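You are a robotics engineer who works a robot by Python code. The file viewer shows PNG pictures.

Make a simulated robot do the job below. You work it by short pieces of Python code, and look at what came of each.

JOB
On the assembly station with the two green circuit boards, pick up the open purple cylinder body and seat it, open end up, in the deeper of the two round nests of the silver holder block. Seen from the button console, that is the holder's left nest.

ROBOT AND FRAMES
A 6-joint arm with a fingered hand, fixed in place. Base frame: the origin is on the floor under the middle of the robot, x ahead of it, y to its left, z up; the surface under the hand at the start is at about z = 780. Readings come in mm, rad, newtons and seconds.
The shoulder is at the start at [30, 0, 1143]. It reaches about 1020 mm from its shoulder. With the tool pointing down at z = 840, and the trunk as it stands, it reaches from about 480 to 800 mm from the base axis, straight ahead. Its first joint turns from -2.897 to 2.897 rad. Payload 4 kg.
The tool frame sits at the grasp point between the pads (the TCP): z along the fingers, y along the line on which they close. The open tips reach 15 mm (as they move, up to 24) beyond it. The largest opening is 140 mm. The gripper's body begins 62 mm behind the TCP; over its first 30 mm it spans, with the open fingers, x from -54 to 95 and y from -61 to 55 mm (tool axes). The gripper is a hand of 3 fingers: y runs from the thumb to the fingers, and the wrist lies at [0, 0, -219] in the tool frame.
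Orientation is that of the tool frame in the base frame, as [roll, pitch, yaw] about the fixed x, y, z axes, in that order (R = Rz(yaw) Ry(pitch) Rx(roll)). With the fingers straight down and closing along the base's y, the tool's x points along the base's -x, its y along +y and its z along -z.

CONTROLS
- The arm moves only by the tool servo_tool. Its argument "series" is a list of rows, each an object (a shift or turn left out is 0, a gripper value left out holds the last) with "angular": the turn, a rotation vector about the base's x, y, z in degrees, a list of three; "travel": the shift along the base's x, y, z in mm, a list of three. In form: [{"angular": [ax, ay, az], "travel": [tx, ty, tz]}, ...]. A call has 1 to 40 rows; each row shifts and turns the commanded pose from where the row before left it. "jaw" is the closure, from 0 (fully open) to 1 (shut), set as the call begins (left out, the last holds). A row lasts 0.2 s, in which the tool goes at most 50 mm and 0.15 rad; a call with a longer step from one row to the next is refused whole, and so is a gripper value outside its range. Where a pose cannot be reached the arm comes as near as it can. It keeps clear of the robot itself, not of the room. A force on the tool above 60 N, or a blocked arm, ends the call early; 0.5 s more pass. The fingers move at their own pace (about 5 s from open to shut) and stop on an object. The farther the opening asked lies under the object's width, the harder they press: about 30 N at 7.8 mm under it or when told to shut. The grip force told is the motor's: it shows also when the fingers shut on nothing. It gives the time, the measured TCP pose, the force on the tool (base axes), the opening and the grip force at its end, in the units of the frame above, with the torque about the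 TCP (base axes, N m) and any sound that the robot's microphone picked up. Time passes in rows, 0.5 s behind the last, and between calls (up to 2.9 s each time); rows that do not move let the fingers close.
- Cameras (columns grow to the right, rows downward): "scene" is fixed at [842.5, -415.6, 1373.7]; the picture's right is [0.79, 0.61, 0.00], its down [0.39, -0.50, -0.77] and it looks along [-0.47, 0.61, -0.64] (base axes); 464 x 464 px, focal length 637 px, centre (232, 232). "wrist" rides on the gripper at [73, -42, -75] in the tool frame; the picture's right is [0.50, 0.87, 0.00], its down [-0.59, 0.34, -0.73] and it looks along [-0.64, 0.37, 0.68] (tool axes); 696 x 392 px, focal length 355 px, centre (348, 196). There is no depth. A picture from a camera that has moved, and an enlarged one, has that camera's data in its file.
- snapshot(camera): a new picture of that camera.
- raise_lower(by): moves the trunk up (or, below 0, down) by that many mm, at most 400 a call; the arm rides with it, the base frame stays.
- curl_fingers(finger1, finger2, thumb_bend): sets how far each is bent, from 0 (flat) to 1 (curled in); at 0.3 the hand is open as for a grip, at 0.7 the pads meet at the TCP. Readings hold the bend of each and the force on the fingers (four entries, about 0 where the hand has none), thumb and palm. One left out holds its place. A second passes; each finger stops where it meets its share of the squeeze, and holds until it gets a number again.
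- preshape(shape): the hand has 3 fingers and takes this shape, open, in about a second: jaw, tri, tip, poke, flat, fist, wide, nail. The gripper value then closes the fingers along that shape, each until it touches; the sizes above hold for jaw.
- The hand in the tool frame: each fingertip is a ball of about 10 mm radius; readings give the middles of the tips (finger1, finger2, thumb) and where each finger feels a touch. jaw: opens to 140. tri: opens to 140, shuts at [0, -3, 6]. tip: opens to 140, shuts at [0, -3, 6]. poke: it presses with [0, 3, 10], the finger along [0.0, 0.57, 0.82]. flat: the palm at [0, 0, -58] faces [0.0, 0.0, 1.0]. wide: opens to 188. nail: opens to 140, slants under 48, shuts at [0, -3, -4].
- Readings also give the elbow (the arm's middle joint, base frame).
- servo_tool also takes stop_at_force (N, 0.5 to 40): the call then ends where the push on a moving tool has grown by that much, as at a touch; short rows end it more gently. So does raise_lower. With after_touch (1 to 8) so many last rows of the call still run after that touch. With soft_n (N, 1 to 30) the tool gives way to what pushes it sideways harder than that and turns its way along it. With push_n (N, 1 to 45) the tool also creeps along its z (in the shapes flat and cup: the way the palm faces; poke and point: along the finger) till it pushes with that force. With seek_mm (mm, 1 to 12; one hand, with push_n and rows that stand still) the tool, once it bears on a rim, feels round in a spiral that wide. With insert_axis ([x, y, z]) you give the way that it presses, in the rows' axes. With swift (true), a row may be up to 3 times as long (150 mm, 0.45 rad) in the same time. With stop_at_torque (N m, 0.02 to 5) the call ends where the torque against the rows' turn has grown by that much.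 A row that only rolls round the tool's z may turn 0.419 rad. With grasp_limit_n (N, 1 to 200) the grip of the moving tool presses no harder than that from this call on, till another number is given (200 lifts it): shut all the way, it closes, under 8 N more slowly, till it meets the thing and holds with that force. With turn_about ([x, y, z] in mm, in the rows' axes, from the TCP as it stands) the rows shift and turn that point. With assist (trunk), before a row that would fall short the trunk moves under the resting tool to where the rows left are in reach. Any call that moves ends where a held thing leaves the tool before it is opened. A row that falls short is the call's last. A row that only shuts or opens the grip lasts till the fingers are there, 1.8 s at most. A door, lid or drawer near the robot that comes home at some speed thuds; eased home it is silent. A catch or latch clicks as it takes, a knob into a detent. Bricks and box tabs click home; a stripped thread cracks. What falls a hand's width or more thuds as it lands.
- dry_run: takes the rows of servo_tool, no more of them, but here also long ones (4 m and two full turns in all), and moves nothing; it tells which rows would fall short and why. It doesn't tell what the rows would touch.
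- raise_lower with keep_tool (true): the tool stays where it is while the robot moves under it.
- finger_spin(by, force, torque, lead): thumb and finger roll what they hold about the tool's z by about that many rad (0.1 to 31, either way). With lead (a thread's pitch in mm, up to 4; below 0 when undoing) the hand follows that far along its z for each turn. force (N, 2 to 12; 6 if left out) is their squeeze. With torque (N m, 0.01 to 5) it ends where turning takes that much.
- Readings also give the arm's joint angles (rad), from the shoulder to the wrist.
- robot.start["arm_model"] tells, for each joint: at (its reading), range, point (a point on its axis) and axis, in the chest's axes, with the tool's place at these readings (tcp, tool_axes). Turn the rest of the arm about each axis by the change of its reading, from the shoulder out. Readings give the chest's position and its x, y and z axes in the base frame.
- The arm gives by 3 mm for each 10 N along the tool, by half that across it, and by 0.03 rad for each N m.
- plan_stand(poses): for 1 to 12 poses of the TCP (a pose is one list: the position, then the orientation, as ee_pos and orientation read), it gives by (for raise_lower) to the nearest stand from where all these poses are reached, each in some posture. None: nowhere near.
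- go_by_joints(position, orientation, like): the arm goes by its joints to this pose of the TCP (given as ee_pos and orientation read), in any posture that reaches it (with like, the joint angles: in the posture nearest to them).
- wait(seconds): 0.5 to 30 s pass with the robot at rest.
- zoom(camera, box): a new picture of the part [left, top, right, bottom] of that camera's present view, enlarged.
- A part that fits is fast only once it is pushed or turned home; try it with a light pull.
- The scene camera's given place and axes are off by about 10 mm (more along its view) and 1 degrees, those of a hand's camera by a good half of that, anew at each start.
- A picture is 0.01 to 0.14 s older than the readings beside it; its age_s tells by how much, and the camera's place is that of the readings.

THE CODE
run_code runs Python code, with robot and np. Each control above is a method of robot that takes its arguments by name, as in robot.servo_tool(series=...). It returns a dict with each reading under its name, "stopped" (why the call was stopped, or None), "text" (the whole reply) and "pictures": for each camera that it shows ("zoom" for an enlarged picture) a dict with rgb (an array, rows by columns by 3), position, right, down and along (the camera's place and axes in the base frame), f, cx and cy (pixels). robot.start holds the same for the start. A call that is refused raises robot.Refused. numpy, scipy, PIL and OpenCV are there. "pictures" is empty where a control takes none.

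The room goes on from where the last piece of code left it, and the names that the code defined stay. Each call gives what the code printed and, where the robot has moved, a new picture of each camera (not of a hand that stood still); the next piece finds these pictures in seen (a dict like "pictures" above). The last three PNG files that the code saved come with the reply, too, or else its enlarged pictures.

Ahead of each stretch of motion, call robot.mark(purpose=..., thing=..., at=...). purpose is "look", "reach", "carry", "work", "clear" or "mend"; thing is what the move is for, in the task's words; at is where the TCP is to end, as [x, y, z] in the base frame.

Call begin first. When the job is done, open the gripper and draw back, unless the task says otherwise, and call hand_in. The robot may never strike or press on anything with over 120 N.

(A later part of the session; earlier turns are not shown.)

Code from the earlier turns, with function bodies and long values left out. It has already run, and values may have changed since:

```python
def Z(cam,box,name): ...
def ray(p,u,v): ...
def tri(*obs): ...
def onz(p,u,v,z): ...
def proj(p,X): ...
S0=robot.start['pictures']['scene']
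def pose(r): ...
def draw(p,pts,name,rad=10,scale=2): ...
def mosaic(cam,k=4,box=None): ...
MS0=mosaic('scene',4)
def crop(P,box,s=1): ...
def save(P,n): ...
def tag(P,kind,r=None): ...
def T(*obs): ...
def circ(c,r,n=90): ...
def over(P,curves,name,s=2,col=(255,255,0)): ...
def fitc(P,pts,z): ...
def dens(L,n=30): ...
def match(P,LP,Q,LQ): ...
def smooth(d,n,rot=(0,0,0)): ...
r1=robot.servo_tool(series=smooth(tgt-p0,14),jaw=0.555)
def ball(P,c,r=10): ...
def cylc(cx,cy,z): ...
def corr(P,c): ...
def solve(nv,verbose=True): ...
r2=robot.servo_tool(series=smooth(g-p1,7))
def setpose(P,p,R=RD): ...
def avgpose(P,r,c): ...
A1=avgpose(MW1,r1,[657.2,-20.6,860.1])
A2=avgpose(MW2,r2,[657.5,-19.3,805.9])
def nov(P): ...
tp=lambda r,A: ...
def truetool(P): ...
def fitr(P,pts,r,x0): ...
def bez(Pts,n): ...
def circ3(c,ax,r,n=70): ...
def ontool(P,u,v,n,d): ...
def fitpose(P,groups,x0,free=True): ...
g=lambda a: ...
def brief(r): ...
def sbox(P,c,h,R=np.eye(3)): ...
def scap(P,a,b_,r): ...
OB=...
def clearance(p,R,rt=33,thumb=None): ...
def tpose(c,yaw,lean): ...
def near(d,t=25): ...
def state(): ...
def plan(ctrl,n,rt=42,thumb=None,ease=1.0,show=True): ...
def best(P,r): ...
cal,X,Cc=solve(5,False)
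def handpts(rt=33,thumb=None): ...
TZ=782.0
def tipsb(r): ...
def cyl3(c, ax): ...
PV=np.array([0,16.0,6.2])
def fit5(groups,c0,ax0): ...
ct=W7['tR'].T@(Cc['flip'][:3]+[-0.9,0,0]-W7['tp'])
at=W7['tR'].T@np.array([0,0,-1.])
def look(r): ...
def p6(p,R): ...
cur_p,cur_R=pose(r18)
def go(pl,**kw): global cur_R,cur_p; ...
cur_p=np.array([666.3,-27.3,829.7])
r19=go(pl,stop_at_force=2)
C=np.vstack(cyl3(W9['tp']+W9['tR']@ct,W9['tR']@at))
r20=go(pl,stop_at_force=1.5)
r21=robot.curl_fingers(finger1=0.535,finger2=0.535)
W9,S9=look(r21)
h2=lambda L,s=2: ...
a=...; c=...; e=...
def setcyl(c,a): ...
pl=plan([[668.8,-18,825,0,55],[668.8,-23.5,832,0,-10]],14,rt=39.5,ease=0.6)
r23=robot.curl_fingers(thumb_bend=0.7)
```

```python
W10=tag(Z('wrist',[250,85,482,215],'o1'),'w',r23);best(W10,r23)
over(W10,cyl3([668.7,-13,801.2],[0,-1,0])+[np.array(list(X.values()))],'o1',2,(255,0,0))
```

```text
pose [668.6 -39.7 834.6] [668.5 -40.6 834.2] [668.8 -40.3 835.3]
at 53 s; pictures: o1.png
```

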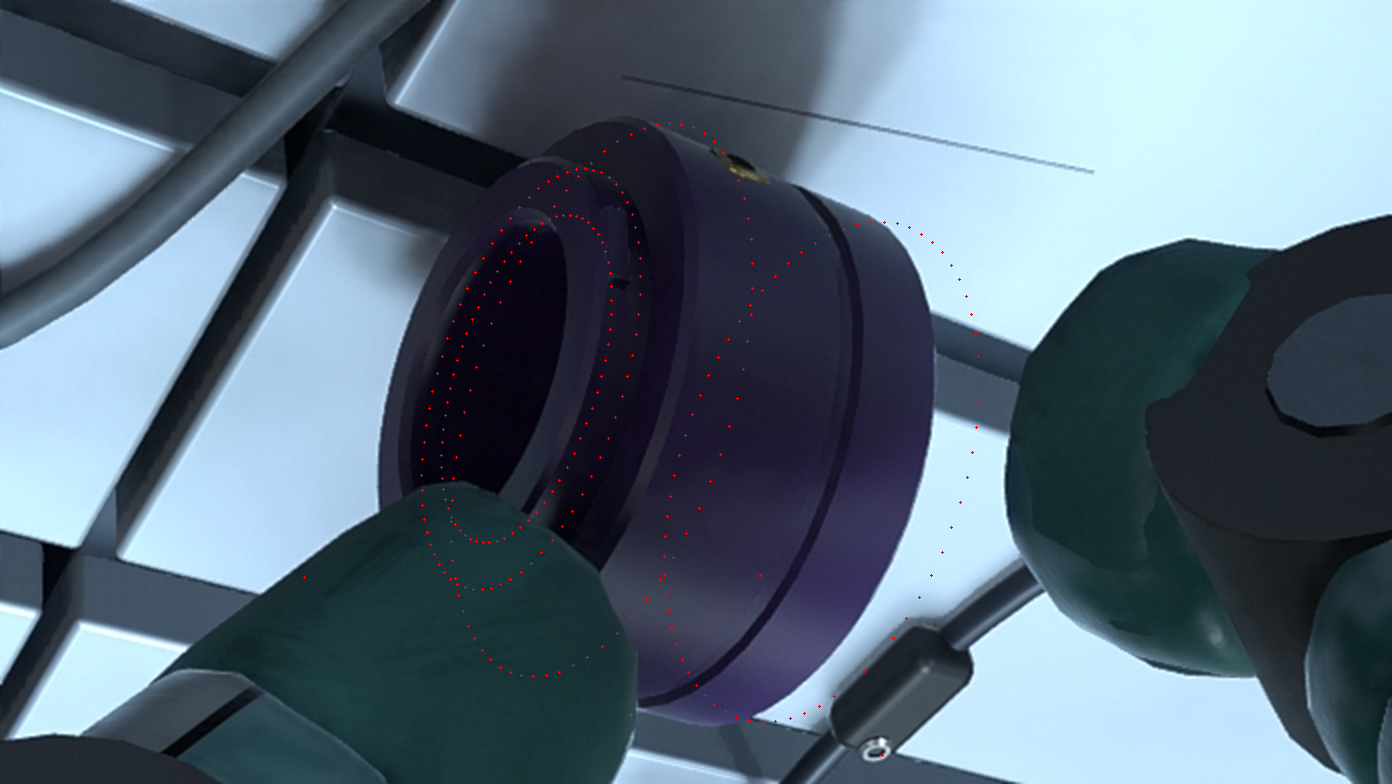

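```python
G10=[(W10,(20,.7),h2([(935,360),(890,240),(880,585),(725,724)])),(W10,(20,19.4),h2([(625,116),(696,250),(662,440)])),(W10,(15.2,24.3),h2([(378,465),(540,157),(430,270)])),(W10,(11.7,24.7),h2([(398,430),(525,208),(567,280),(535,430)]))]
print(fit5(G10,[668.7,-15,801],[0,-1,0]))
c,a,e=fit5(G10+[(S9,(20,.7),h2([(435,278),(661,495),(570,340)])),(S9,(20,19.4),h2([(274,440),(515,667)])),(W9,(19.2,0),h2([(580,374),(400,442),(695,425)],1.5)),(W9,(20,19.4),h2([(273,350),(380,232),(580,200)],1.5))],[668.7,-15,801],[0,-1,0]);print(c,a,e)
Q=corr(W10,cal);cabl=np.array([onz(Q,u/2,v/2,784.3) for u,v in [(390,10),(300,80),(200,170),(100,260),(0,320)]]);print(cabl.round(1))
OB['cable']=lambda P:np.min([scap(P,a_,b_,2.3) for a_,b_ in zip(cabl[:-1],cabl[1:])],0)
setcyl([c[0],c[1],c[2]],[0,-1,0])
def handpts(rt=33,thumb=None):
    S=[]
    def chain(L):
        for a,b_ in zip(L[:-1],L[1:]): S.extend(np.linspace(a,b_,4))
    for s in (1,-1): chain([[s*.866*r,.5*r,z,q] for r,z,q in [(rt,5.6,10.5),(rt+9.5,-4.6,12.5),(.7*rt+31,-26,14),(44,-62,17)]])
    chain([[0,16,-20,11],[0,-20,-36,13],[0,-44,-62,17]] if thumb is None else [[0,-thumb,5.3,10.5],[0,-min(.7*thumb+31,thumb*1.4+15),-29,13],[0,-44,-62,17]])
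    for z,r in [(-62,55),(-92,55),(-125,32),(-150,32),(-165,41)]: S.extend(np.c_[circ([0,0,z],r,36),np.zeros(36)])
    S.append([86,-50,-90,22]);return np.array(S)
for lean in (-6,-8,-10,-12): print(lean,near(clearance(*tpose([c[0],c[1]-11,801.3],0,lean),40,10)))
```

```text
(array([669.92788063, -16.19506154, 800.90176767]), array([-0.00626743, -0.99995775, -0.00672466]), array([ 0.27, -0.49,  0.38, -0.14,  0.06, -0.39, -0.49,  0.04,  0.22,  0.15, -0.11, -0.01,  0.4 ,  0.36,  0.02, -0.02, -0.  , -0.  ,  0.  ]))
[670.27224498 -15.08003924 799.58914797] [-0.00132678 -0.99999911 -0.00012707] [-0.04 -0.89  0.23  0.33 -0.01 -0.86 -0.97  0.72  0.22  0.59  0.53 -0.1  -0.16 -0.17  1.32 -0.54  0.71  1.   -0.92  0.92  0.54 -1.07  0.4   0.09  0.15  0.03
 -0.   -0.03  0.    0.  ]
[[655.8 -52.7 784.3]
 [663.4 -55.8 784.3]
 [673.2 -59.  784.3]
 [683.7 -62.4 784.3]
 [692.1 -67.  784.3]]
-6 {'table': 7.0, 'holder': 15.5, 'tube': 20.3, 'tbase': 23.6, 'clear': 5.1, 'cyl': 1.8, 'cable': 3.4}
-8 {'table': 6.1, 'holder': 15.7, 'tube': 20.8, 'tbase': 23.7, 'clear': 3.8, 'cyl': 1.7, 'cable': 2.6}
-10 {'table': 5.2, 'holder': 15.8, 'tube': 21.4, 'tbase': 23.9, 'clear': 2.5, 'cyl': 1.6, 'cable': 1.8}
-12 {'table': 4.3, 'holder': 15.9, 'tube': 22.0, 'tbase': 24.0, 'spring': 20.8, 'clear': 1.2, 'cyl': 1.4, 'cable': 1.1}
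at 53 s; pictures: none, as the robot has not moved
```

```python
W10f=dict(seen['wrist']);tag(W10f,'w');setpose(W10f,W10['tp'],W10['tR'])
W1f=dict(r1['pictures']['wrist']);tag(W1f,'w');setpose(W1f,A1);W2f=dict(r2['pictures']['wrist']);tag(W2f,'w');setpose(W2f,A2)
W9f=dict(r20['pictures']['wrist']);tag(W9f,'w');setpose(W9f,W9['tp'],W9['tR'])
hose=match(MS0,[(930,1685),(1000,1722),(1060,1762),(1110,1805),(1135,1830)],W9f,[(425,0),(405,40),(380,70),(350,92),(325,108),(312,122)])
OB['clear']=lambda P:np.min([scap(P,a_,b_,4) for a_,b_ in zip(hose[:-1],hose[1:])],0)
setcyl([669.5,-15.6,801.2],[0,-1,0])
pl=plan([[669.8,-27.5,815,0,-10],[669.8,-27.0,801.6,0,-10]],7,rt=40,thumb=10,ease=0.5)
assert pl[2]>0
robot.mark(purpose='mend',thing='purple cylinder body',at=pl[1][0].tolist())
r24=go(pl,stop_at_force=2.5);print(tipsb(r24).round(1))
ct=cur_R.T@(np.array([669.5,-15.6,801.2])-cur_p);at=cur_R.T@np.array([0,-1.,0])
W11,S11=look(r24)
```

```text
Traceback (most recent call last):
  File "code50", line 3, in <module>
    W1f=dict(r1['pictures']['wrist']);tag(W1f,'w');setpose(W1f,A1);W2f=dict(r2['pictures']['wrist']);tag(W2f,'w');setpose(W2f,A2)
             ~~~~~~~~~~~~~~^^^^^^^^^
KeyError: 'wrist'
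at 53 s; pictures: none, as the robot has not moved
```

```python
W9f=dict(seen['wrist']);tag(W9f,'w');setpose(W9f,W9['tp'],W9['tR'])
hose=match(MS0,[(1000,1722),(1060,1762),(1110,1805),(1135,1830)],W9f,[(422,0),(402,40),(378,70),(348,92),(323,108),(310,122)])
OB['clear']=lambda P:np.min([scap(P,a_,b_,4) for a_,b_ in zip(hose[:-1],hose[1:])],0)
setcyl([669.5,-15.6,801.2],[0,-1,0])
pl=plan([[669.8,-27.5,815,0,-10],[669.8,-27.0,801.6,0,-10]],7,rt=40,thumb=10,ease=0.5)
assert pl[2]>-0.3
robot.mark(purpose='mend',thing='purple cylinder body',at=pl[1][0].tolist())
r24=go(pl,stop_at_force=2.5);print(tipsb(r24).round(1))
ct=cur_R.T@(np.array([669.5,-15.6,801.2])-cur_p);at=cur_R.T@np.array([0,-1.,0])
W11,S11=look(r24)
```

```text
(1000, 1722) [388.  57.] (array([636.5, -81.3, 793.2]), [0.0, 0.0])
(1060, 1762) [353.  88.] (array([656.8, -83.7, 797.6]), [0.1, 0.1])
(1110, 1805) [322. 109.] (array([675.2, -88.4, 802.4]), [0.0, 0.0])
(1135, 1830) [313. 119.] (array([683.9, -90.4, 802.6]), [0.0, 0.0])
clear {'table': 5.5, 'holder': 15.5, 'tube': 21.5, 'tbase': 24.5, 'clear': 8.7, 'cyl': 0.6, 'cable': 1.7} max turn 0.0 max step 5.4
{'clock': 55.2, 'ee_pos': [669.1, -42.9, 805.1], 'orientation': [2.974, 0.003, -3.14], 'force': [-0.3, -0.5, -0.3], 'gripper_width': 30.7, 'grasp_force': 0.0, 'bend': [0.53, 0.53, 0.73], 'finger forces': [0.1, 0.1, 0.0, 0.0, 0.0, 0.0], 'fingertips': [[34.2, 19.6, 5.0], [-35.0, 20.6, 5.6], [0.4, -10.2, 4.8]], 'joint angles': [0.124, 1.066, 0.0, 2.409, 0.168, 1.587, -1.695]}
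aim [669.8 -43.8 804.9] ang err [-0.4  -0.17  0.09]
[[634.9 -22.8 803.3]
 [704.1 -21.6 803.1]
 [668.7 -52.2 798.7]]
pose [669.1 -42.9 805.1] [668.9 -43.3 804.4] [669.8 -43.8 804.9]
at 55 s; pictures: scene, wrist, o1.png, o2.png
```

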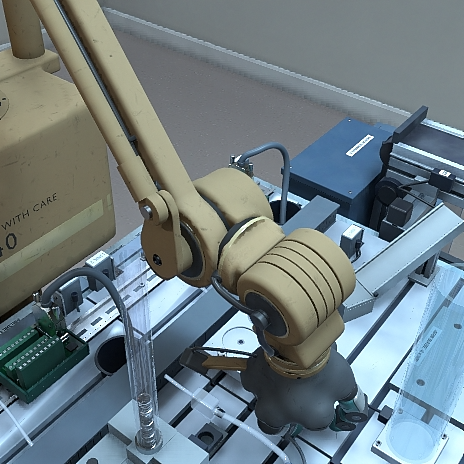

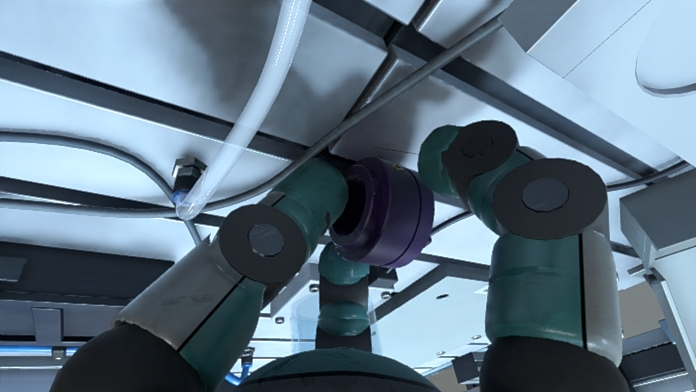

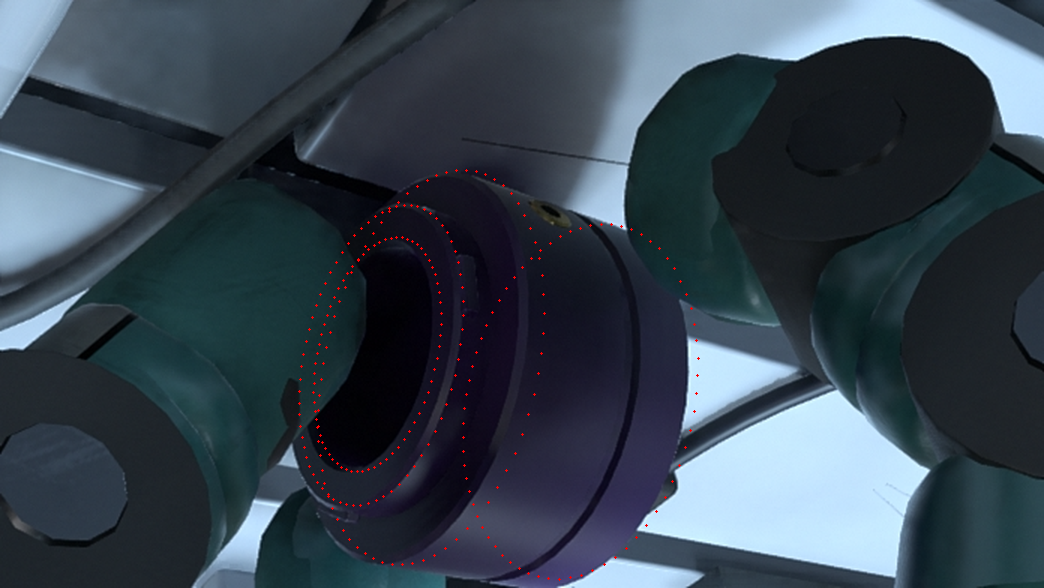

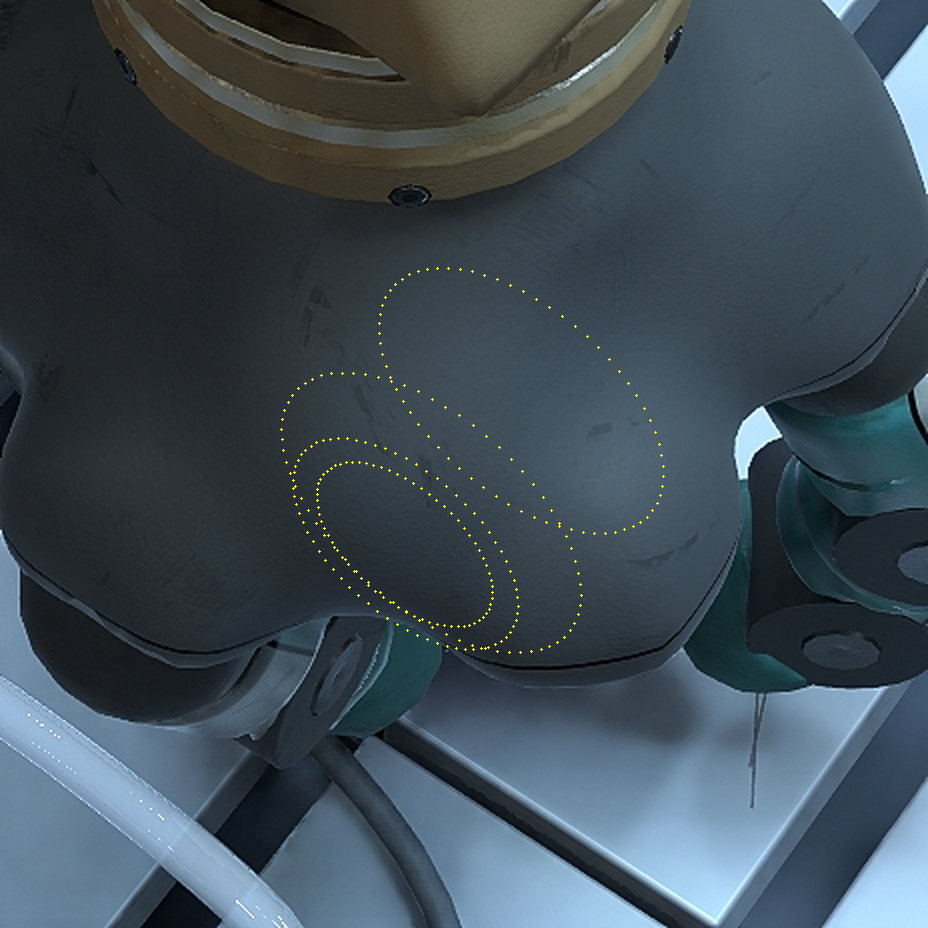

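```python
r25=robot.curl_fingers(finger1=0.59,finger2=0.59);brief(r25)
if min(r25['finger forces'][:2])<3:
    r25=robot.wait(seconds=0.6);brief(r25)
W11,S11=look(r25)
OB.pop('cyl')
for lean in (56,60,64,68):
    t=np.radians(90-9.7-lean);h=TZ+10.4*np.cos(t)+19.5*np.sin(t)-.3
    print(lean,round(h,1),near(clearance(*tpose([668,-27,h],0,lean),33,10),12),near(clearance(*tpose([668,-27,h],0,lean),37,10),12))
```

```text
{'clock': 56.5, 'ee_pos': [669.2, -42.8, 805.2], 'orientation': [2.974, 0.003, -3.14], 'force': [0.6, -0.6, 1.0], 'mean force': [-0.29, -0.02, -0.09], 'gripper_width': 25.5, 'grasp_force': 0.4, 'bend': [0.56, 0.56, 0.73], 'finger forces': [0.2, 0.3, 0.0, 0.0, 0.0, 0.0], 'fingertips': [[29.8, 16.9, 4.8], [-30.3, 17.0, 6.9], [0.4, -10.2, 4.8]], 'joint angles': [0.124, 1.066, 0.0, 2.407, 0.168, 1.587, -1.695]}
{'clock': 57.1, 'ee_pos': [669.2, -42.7, 805.6], 'orientation': [2.974, 0.003, -3.14], 'force': [-0.1, 0.3, 0.9], 'mean force': [0.06, -0.36, 1.04], 'gripper_width': 23.7, 'grasp_force': 1.3, 'bend': [0.57, 0.56, 0.74], 'finger forces': [1.4, 1.5, 0.1, 0.0, 0.1, 0.0], 'fingertips': [[28.4, 14.9, 5.7], [-28.3, 17.1, 5.9], [0.4, -10.2, 4.8]], 'touch': [[18.9, 16.3, 6.9], [-20.4, 16.8, 7.6], None], 'joint angles': [0.124, 1.066, 0.0, 2.407, 0.168, 1.587, -1.695]}
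pose [669.2 -42.7 805.6] [668.9 -43.2 805. ] [669.8 -43.8 804.9]
56 799.2 {'table': 6.4, 'holder': 11.1} {'table': 4.7, 'holder': 8.7, 'tbase': 10.4}
60 798.2 {'table': 4.6, 'holder': 11.1, 'tbase': 11.1} {'table': 2.8, 'holder': 8.7, 'tbase': 8.6, 'clip': 11.5}
64 797.2 {'table': 2.7, 'holder': 11.1, 'tbase': 9.5, 'clip': 8.4} {'table': 0.9, 'holder': 8.7, 'tbase': 7.3, 'clip': 7.5}
68 796.0 {'table': 0.7, 'holder': 11.1, 'tbase': 7.4, 'clip': 4.5} {'table': -1.2, 'holder': 8.7, 'tbase': 5.5, 'clip': 3.6}
at 57 s; pictures: scene, wrist, o1.png, o2.png
```

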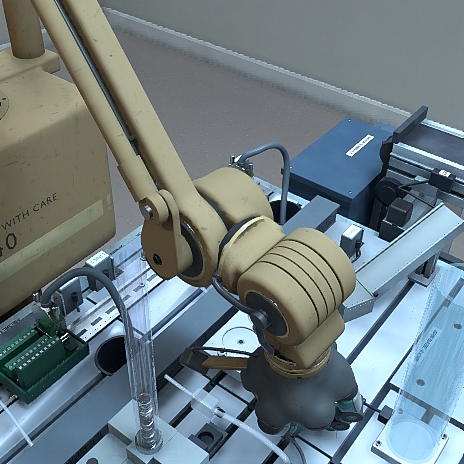

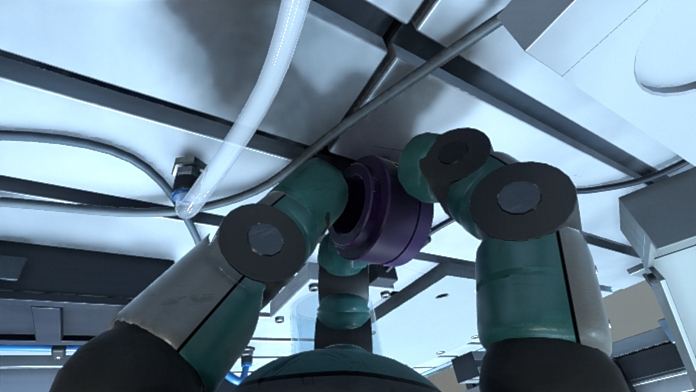

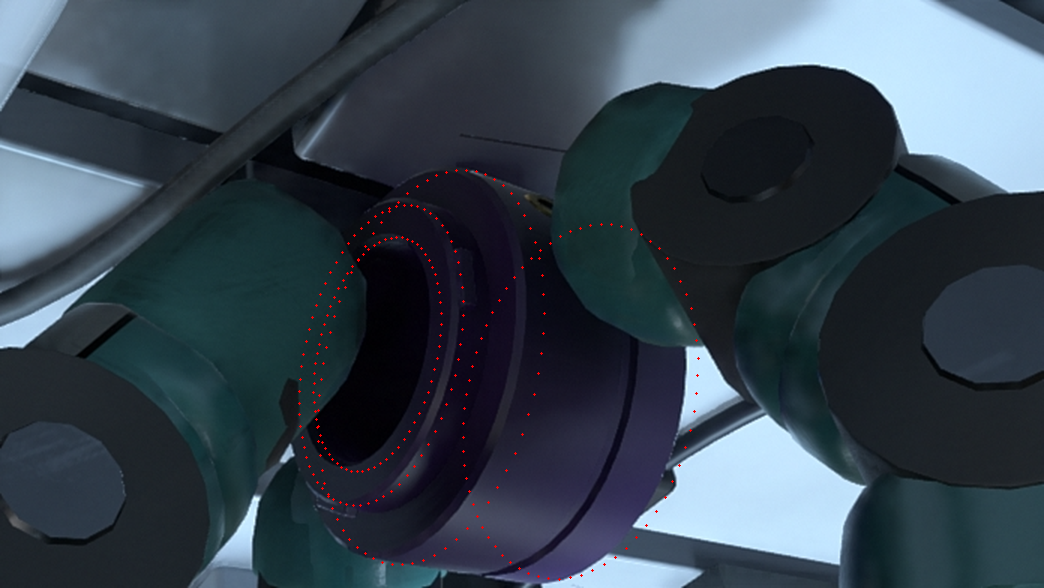

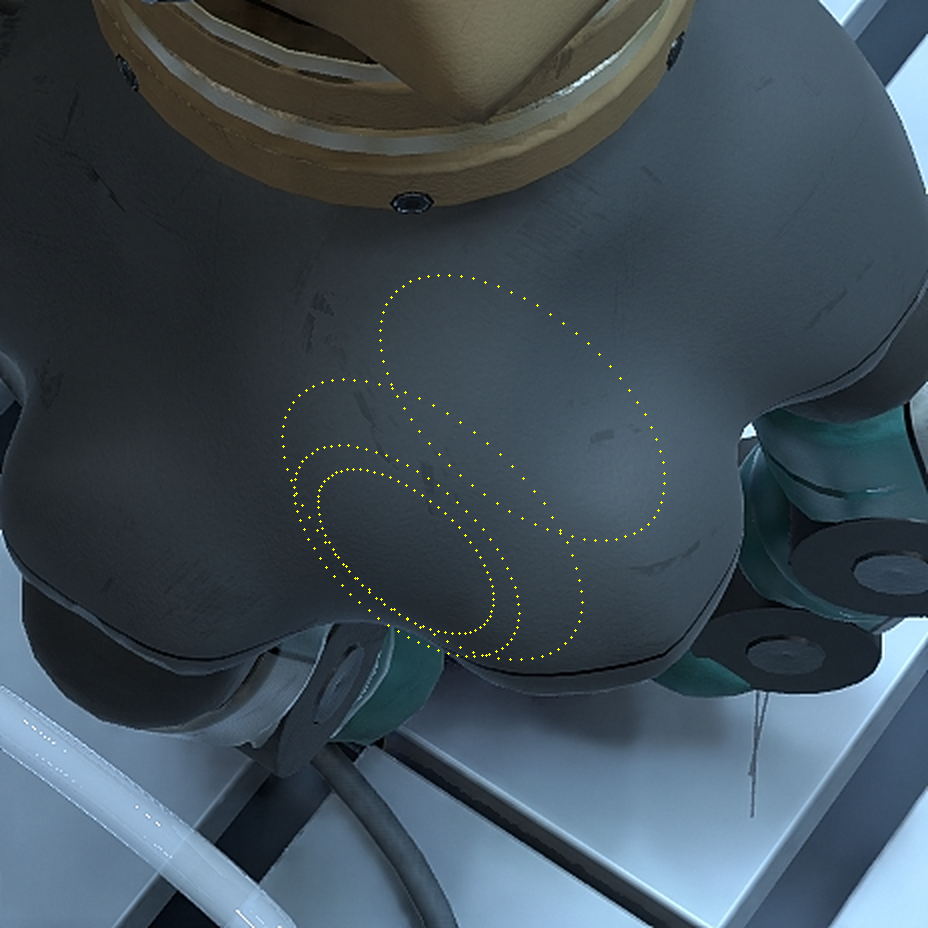

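```python
r26=robot.wait(seconds=0.7);brief(r26)
assert min(r26['finger forces'][:2])>3
ct=W11['tR'].T@(np.array([669.3,-15.9,801.2])-W11['tp']);at=W11['tR'].T@np.array([0,-1.,0])
pl=plan([[669.8,-27,818,0,-10],[668,-24,812,0,30],[667.5,-22,806,0,62]],17,rt=33,thumb=10,ease=0.7)
assert pl[2]>0
robot.mark(purpose='mend',thing='purple cylinder body',at=pl[1][0].tolist())
r27=go(pl)
W12,S12=look(r27)
C=np.vstack(cyl3(W12['tp']+W12['tR']@ct,W12['tR']@at));print('lowest',C[C[:,2].argmin()],W12['tR']@at)
```

```text
{'clock': 57.8, 'ee_pos': [669.1, -43.6, 806.7], 'orientation': [2.973, 0.005, -3.14], 'force': [0.7, 1.4, 2.8], 'mean force': [0.03, 0.41, 2.22], 'gripper_width': 23.8, 'grasp_force': 2.4, 'bend': [0.57, 0.56, 0.74], 'finger forces': [2.0, 2.8, 0.0, 0.0, 0.0, 0.0], 'fingertips': [[28.2, 15.9, 6.7], [-29.5, 16.5, 6.7], [0.4, -10.2, 4.8]], 'touch': [[18.6, 16.0, 8.2], [-19.6, 15.8, 8.9], None], 'joint angles': [0.124, 1.065, 0.0, 2.407, 0.169, 1.587, -1.695]}
Traceback (most recent call last):
  File "code53", line 3, in <module>
    assert min(r26['finger forces'][:2])>3
           ^^^^^^^^^^^^^^^^^^^^^^^^^^^^^^^
AssertionError
at 58 s; pictures: scene, wrist
```

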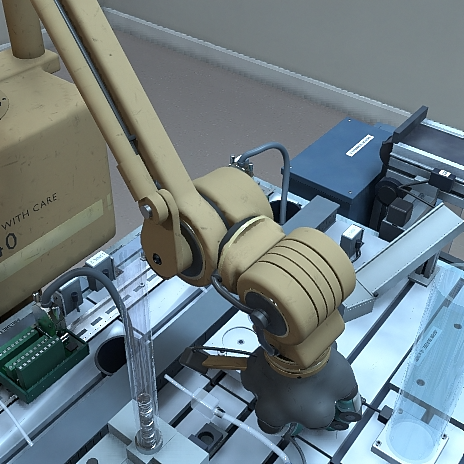

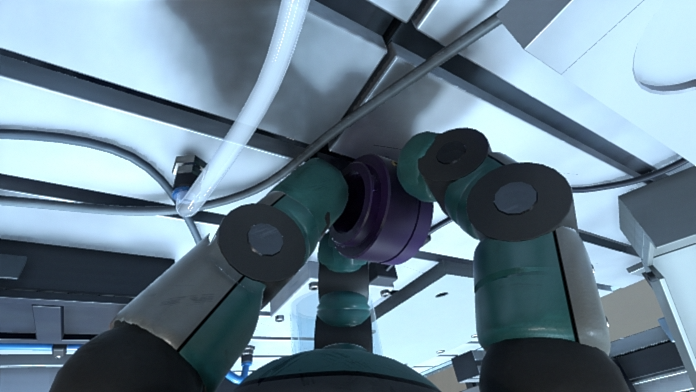

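```python
W11,S11=look(r26)
Wt=dict(W11);setpose(Wt,np.zeros(3),np.eye(3));Wt['rgb']=g(Wt['rgb'])
print(ct,at,ct+at*((16-ct[1])/at[1]))
over(Wt,cyl3(ct,at),'o1',2,(255,0,0))
```

```text
pose [669.1 -43.6 806.7] [668.9 -43.  805.6] [669.8 -43.8 804.9]
[ 0.3        27.15734911  8.57351233] [ 0.         -0.98480775 -0.17364818] [ 0.3        16.          6.60617064]
at 58 s; pictures: o2.png, o1.png
```

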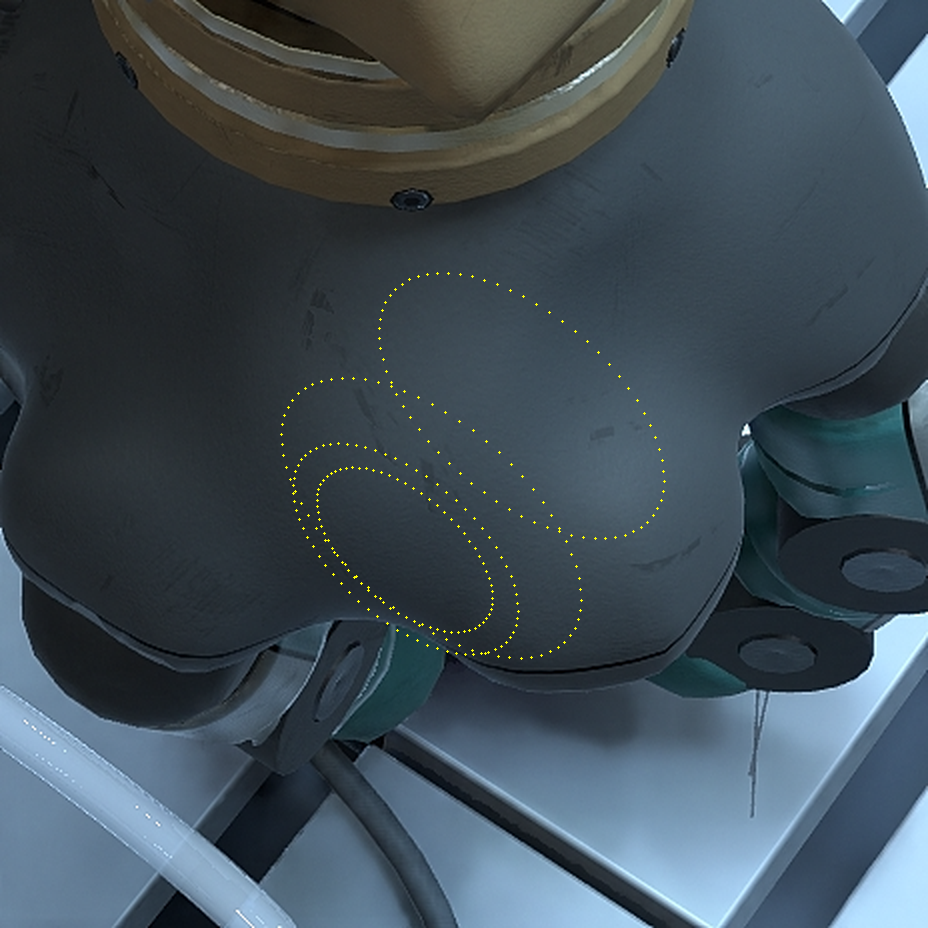

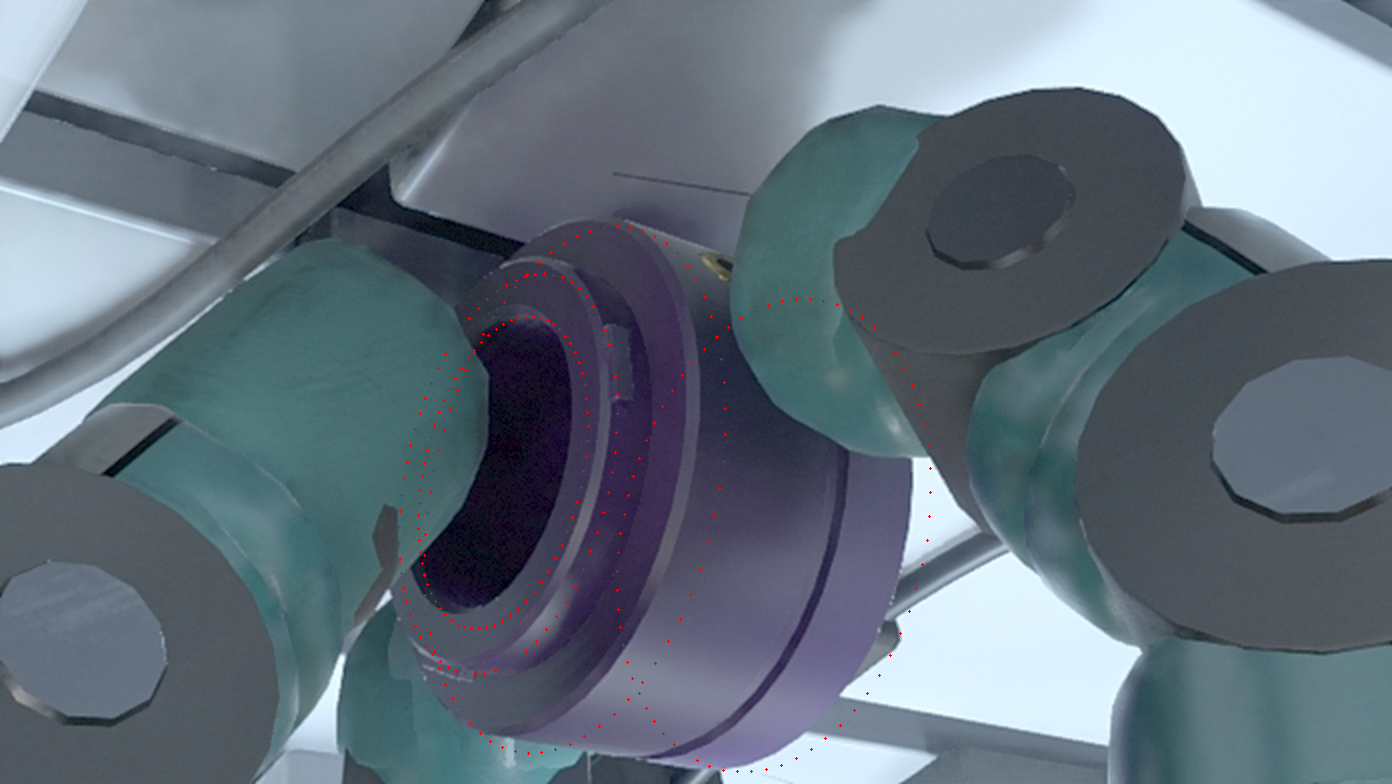

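```python
ct=ct+[0,-0.6,0.7]
pl=plan([[669.8,-27,807,0,-10],[669.3,-26,808,0,0]],6,rt=33,thumb=10,ease=0.5)
assert pl[2]>0
robot.mark(purpose='mend',thing='purple cylinder body',at=pl[1][0].tolist())
r27=go(pl)
def look(r):
    Wp=tag(Z('wrist',[250,110,530,268],'o1'),'w',r);p,R=best(Wp,r);Wp['rgb']=g(Wp['rgb'])
    cs=cyl3(p+R@ct,R@at);over(Wp,cs,'o1',1.5,(255,0,0))
    u,v=proj(corr(S0,cal),p+R@PV);u=int(u);v=int(min(v,414))
    Sp=tag(Z('scene',[u-50,v-50,u+50,v+50],'o2'),'s');over(Sp,cs,'o2',2);return Wp,Sp
W12,S12=look(r27)
```

```text
clear {'table': 5.5, 'holder': 19.7, 'tube': 24.5, 'clear': 8.7, 'cable': 1.7} max turn 2.8 max step 2.0
{'clock': 59.4, 'ee_pos': [669.2, -41.4, 814.8], 'orientation': [-3.139, 0.0, 3.141], 'force': [-0.8, 0.7, -0.2], 'gripper_width': 24.1, 'grasp_force': 2.2, 'bend': [0.56, 0.56, 0.74], 'finger forces': [1.9, 1.8, 0.0, 0.0, 0.0, 0.1], 'fingertips': [[28.8, 15.5, 6.6], [-28.6, 16.4, 7.3], [0.4, -10.2, 4.8]], 'touch': [[19.9, 15.4, 8.2], [-20.2, 16.2, 9.9], None], 'joint angles': [0.063, 1.031, 0.0, 2.398, -0.003, 1.569, -1.635]}
aim [669.3 -42.  814.2] ang err [-0.15  0.   -0.03]
pose [669.2 -41.4 814.8] [668.5 -42.7 814.7] [669.3 -42.  814.2]
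at 59 s; pictures: scene, wrist, o1.png, o2.png
```

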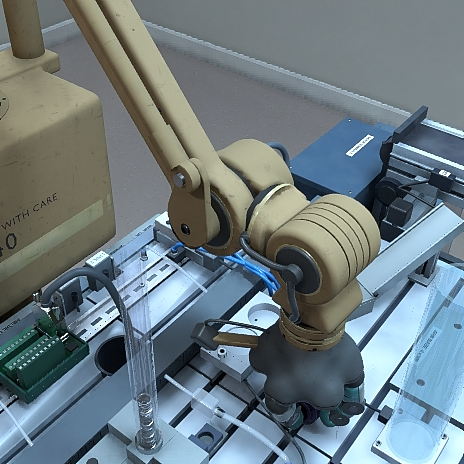

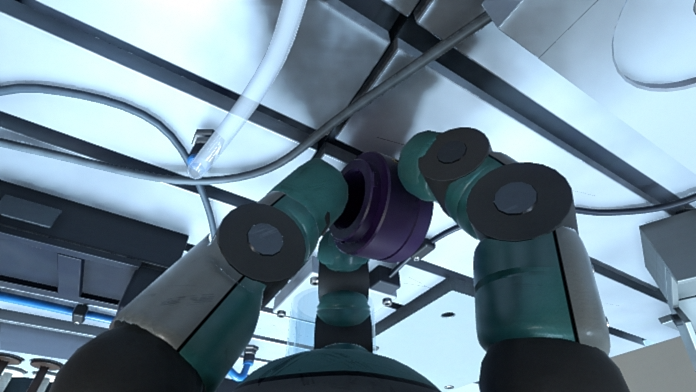

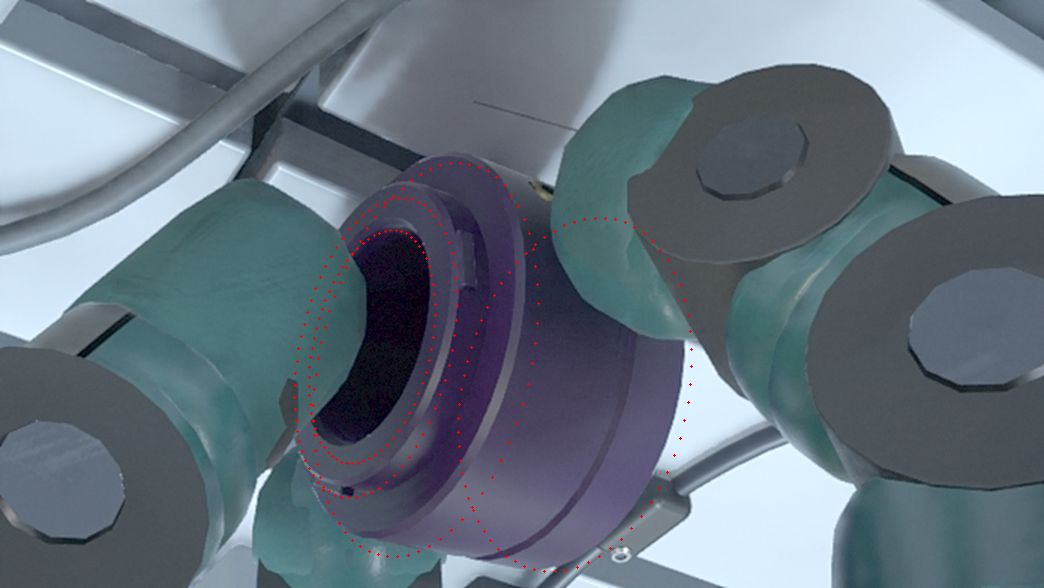

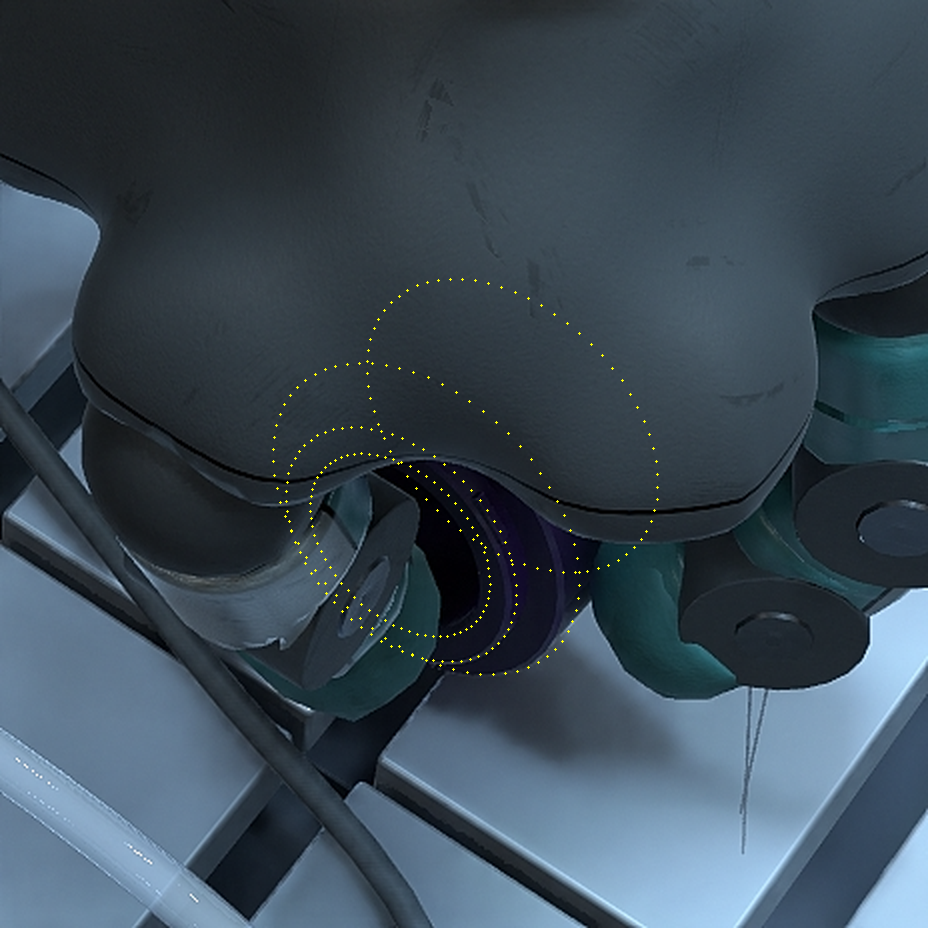

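```python
ct=ct+[0,0,1.3]
pl=plan([[668.5,-24,814,0,30],[667.5,-21,803,0,61]],13,rt=33,thumb=10,ease=0.7)
print([round(np.vstack(cyl3(p+R@ct,R@at))[:,2].min()-TZ,1) for p,R in [tpose(q[:3],q[3],q[4]) for q in pl[3]]])
assert pl[2]>0
robot.mark(purpose='mend',thing='purple cylinder body',at=pl[1][0].tolist())
r28=go(pl)
W12,S12=look(r28)
C=np.vstack(cyl3(W12['tp']+W12['tR']@ct,W12['tR']@at));print('lowest',C[C[:,2].argmin()],W12['tR']@at)
```

```text
clear {'table': 9.1, 'holder': 10.6, 'tube': 20.0, 'tbase': 10.4, 'clip': 12.5, 'clear': 19.2, 'cable': 12.4} max turn 6.3 max step 2.2
[np.float64(2.7), np.float64(2.9), np.float64(3.1), np.float64(3.3), np.float64(3.6), np.float64(3.8), np.float64(4.0), np.float64(4.0), np.float64(4.0), np.float64(4.0), np.float64(3.9), np.float64(3.7), np.float64(3.5), np.float64(3.4)]
{'clock': 62.5, 'ee_pos': [668.1, -22.7, 819.4], 'orientation': [-2.076, 0.0, -3.139], 'force': [-0.2, -0.3, -0.2], 'gripper_width': 24.0, 'grasp_force': 1.6, 'bend': [0.56, 0.56, 0.74], 'finger forces': [1.8, 1.8, 0.0, 0.0, 0.0, 0.0], 'fingertips': [[28.5, 16.6, 6.5], [-28.6, 16.4, 7.3], [0.4, -10.2, 4.8]], 'touch': [[19.7, 16.4, 8.2], [-19.8, 15.3, 8.9], None], 'joint angles': [-0.26, 1.306, 0.0, 2.475, -1.052, 1.794, -1.445]}
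aim [667.5 -23.3 820. ] ang err [-0.05 -0.    0.15]
pose [668.1 -22.7 819.4] [668.2 -24.2 820.2] [667.5 -23.3 820. ]
lowest [667.54608185 -37.99987586 785.30071414] [ 0.00094976 -0.32409556  0.94602387]
at 62 s; pictures: scene, wrist, o1.png, o2.png
```

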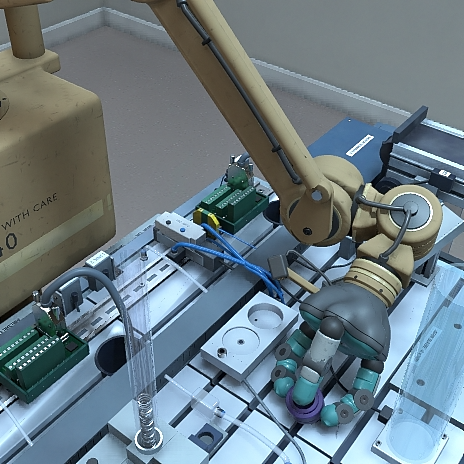

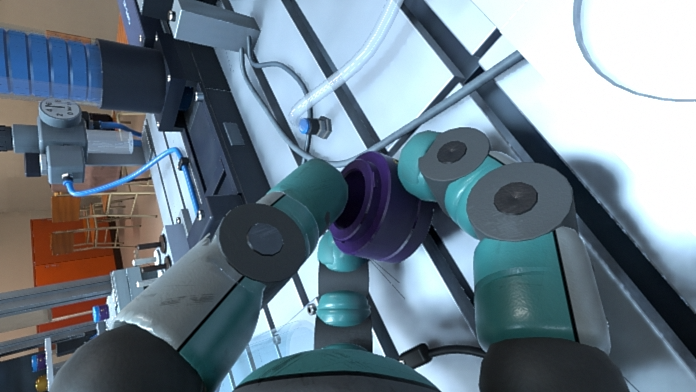

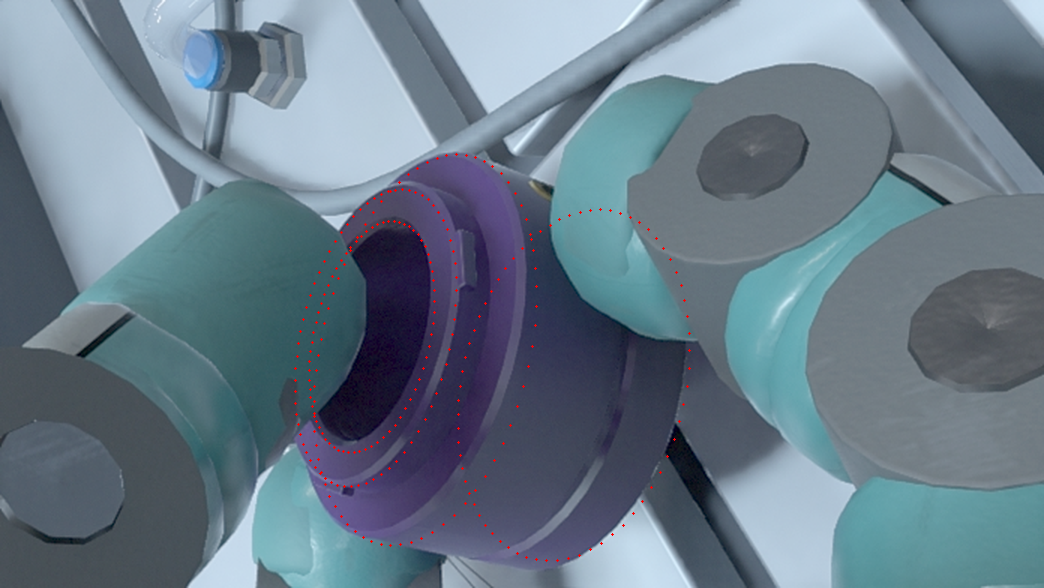

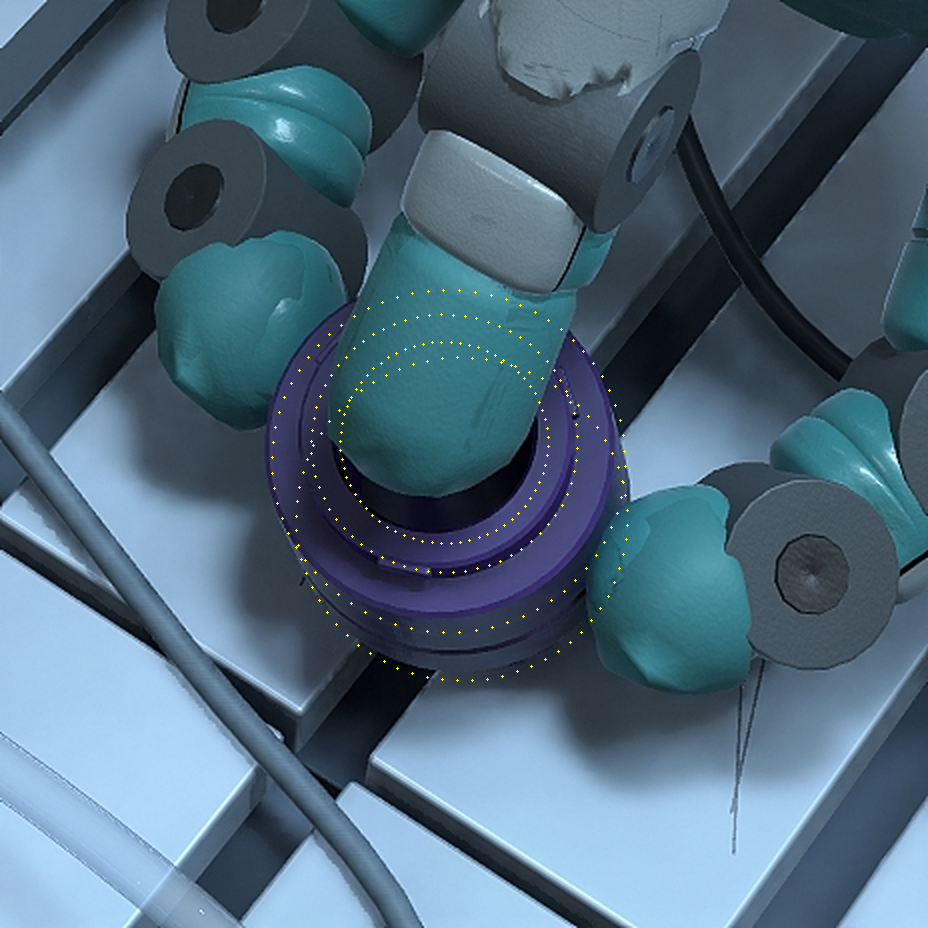

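```python
pl=plan([[667.5,-21,798.8,0,61]],4,rt=38,thumb=10,ease=0.3)
assert pl[2]>0
robot.mark(purpose='mend',thing='purple cylinder body',at=pl[1][0].tolist())
r29=go(pl,stop_at_force=1.5)
r30=robot.curl_fingers(finger1=0.542,finger2=0.542);brief(r30)
W13,S13=look(r30)
```

```text
clear {'table': 2.8, 'holder': 7.6, 'tube': 17.3, 'tbase': 4.9, 'clip': 7.5} max turn 0.0 max step 1.2
{'clock': 63.4, 'ee_pos': [667.2, -23.7, 817.0], 'orientation': [-2.076, 0.0, -3.139], 'force': [0.0, 0.8, -0.6], 'gripper_width': 24.0, 'grasp_force': 1.6, 'bend': [0.56, 0.56, 0.74], 'finger forces': [1.8, 1.7, 0.0, 0.1, 0.0, 0.1], 'fingertips': [[28.5, 16.6, 6.5], [-28.6, 16.4, 7.3], [0.4, -10.2, 4.8]], 'touch': [[19.8, 16.5, 8.7], [-19.7, 16.5, 8.9], None], 'joint angles': [-0.258, 1.312, 0.0, 2.478, -1.052, 1.794, -1.445]}
aim [667.5 -23.3 815.8] ang err [-0.05 -0.    0.15]
{'clock': 64.7, 'ee_pos': [667.5, -22.0, 815.8], 'orientation': [-2.076, 0.0, -3.139], 'force': [-0.4, 0.0, -0.5], 'mean force': [0.1, 0.02, -0.14], 'gripper_width': 29.3, 'grasp_force': 0.0, 'bend': [0.54, 0.54, 0.74], 'finger forces': [0.0, 0.1, 0.1, 0.0, 0.0, 0.1], 'fingertips': [[32.9, 18.9, 5.8], [-32.2, 18.6, 6.1], [0.4, -10.2, 4.8]], 'joint angles': [-0.26, 1.314, 0.0, 2.48, -1.052, 1.796, -1.445]}
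pose [667.5 -22.  815.8] [666.4 -21.  815.8] [667.5 -23.3 815.8]
at 65 s; pictures: scene, wrist, o1.png, o2.png
```

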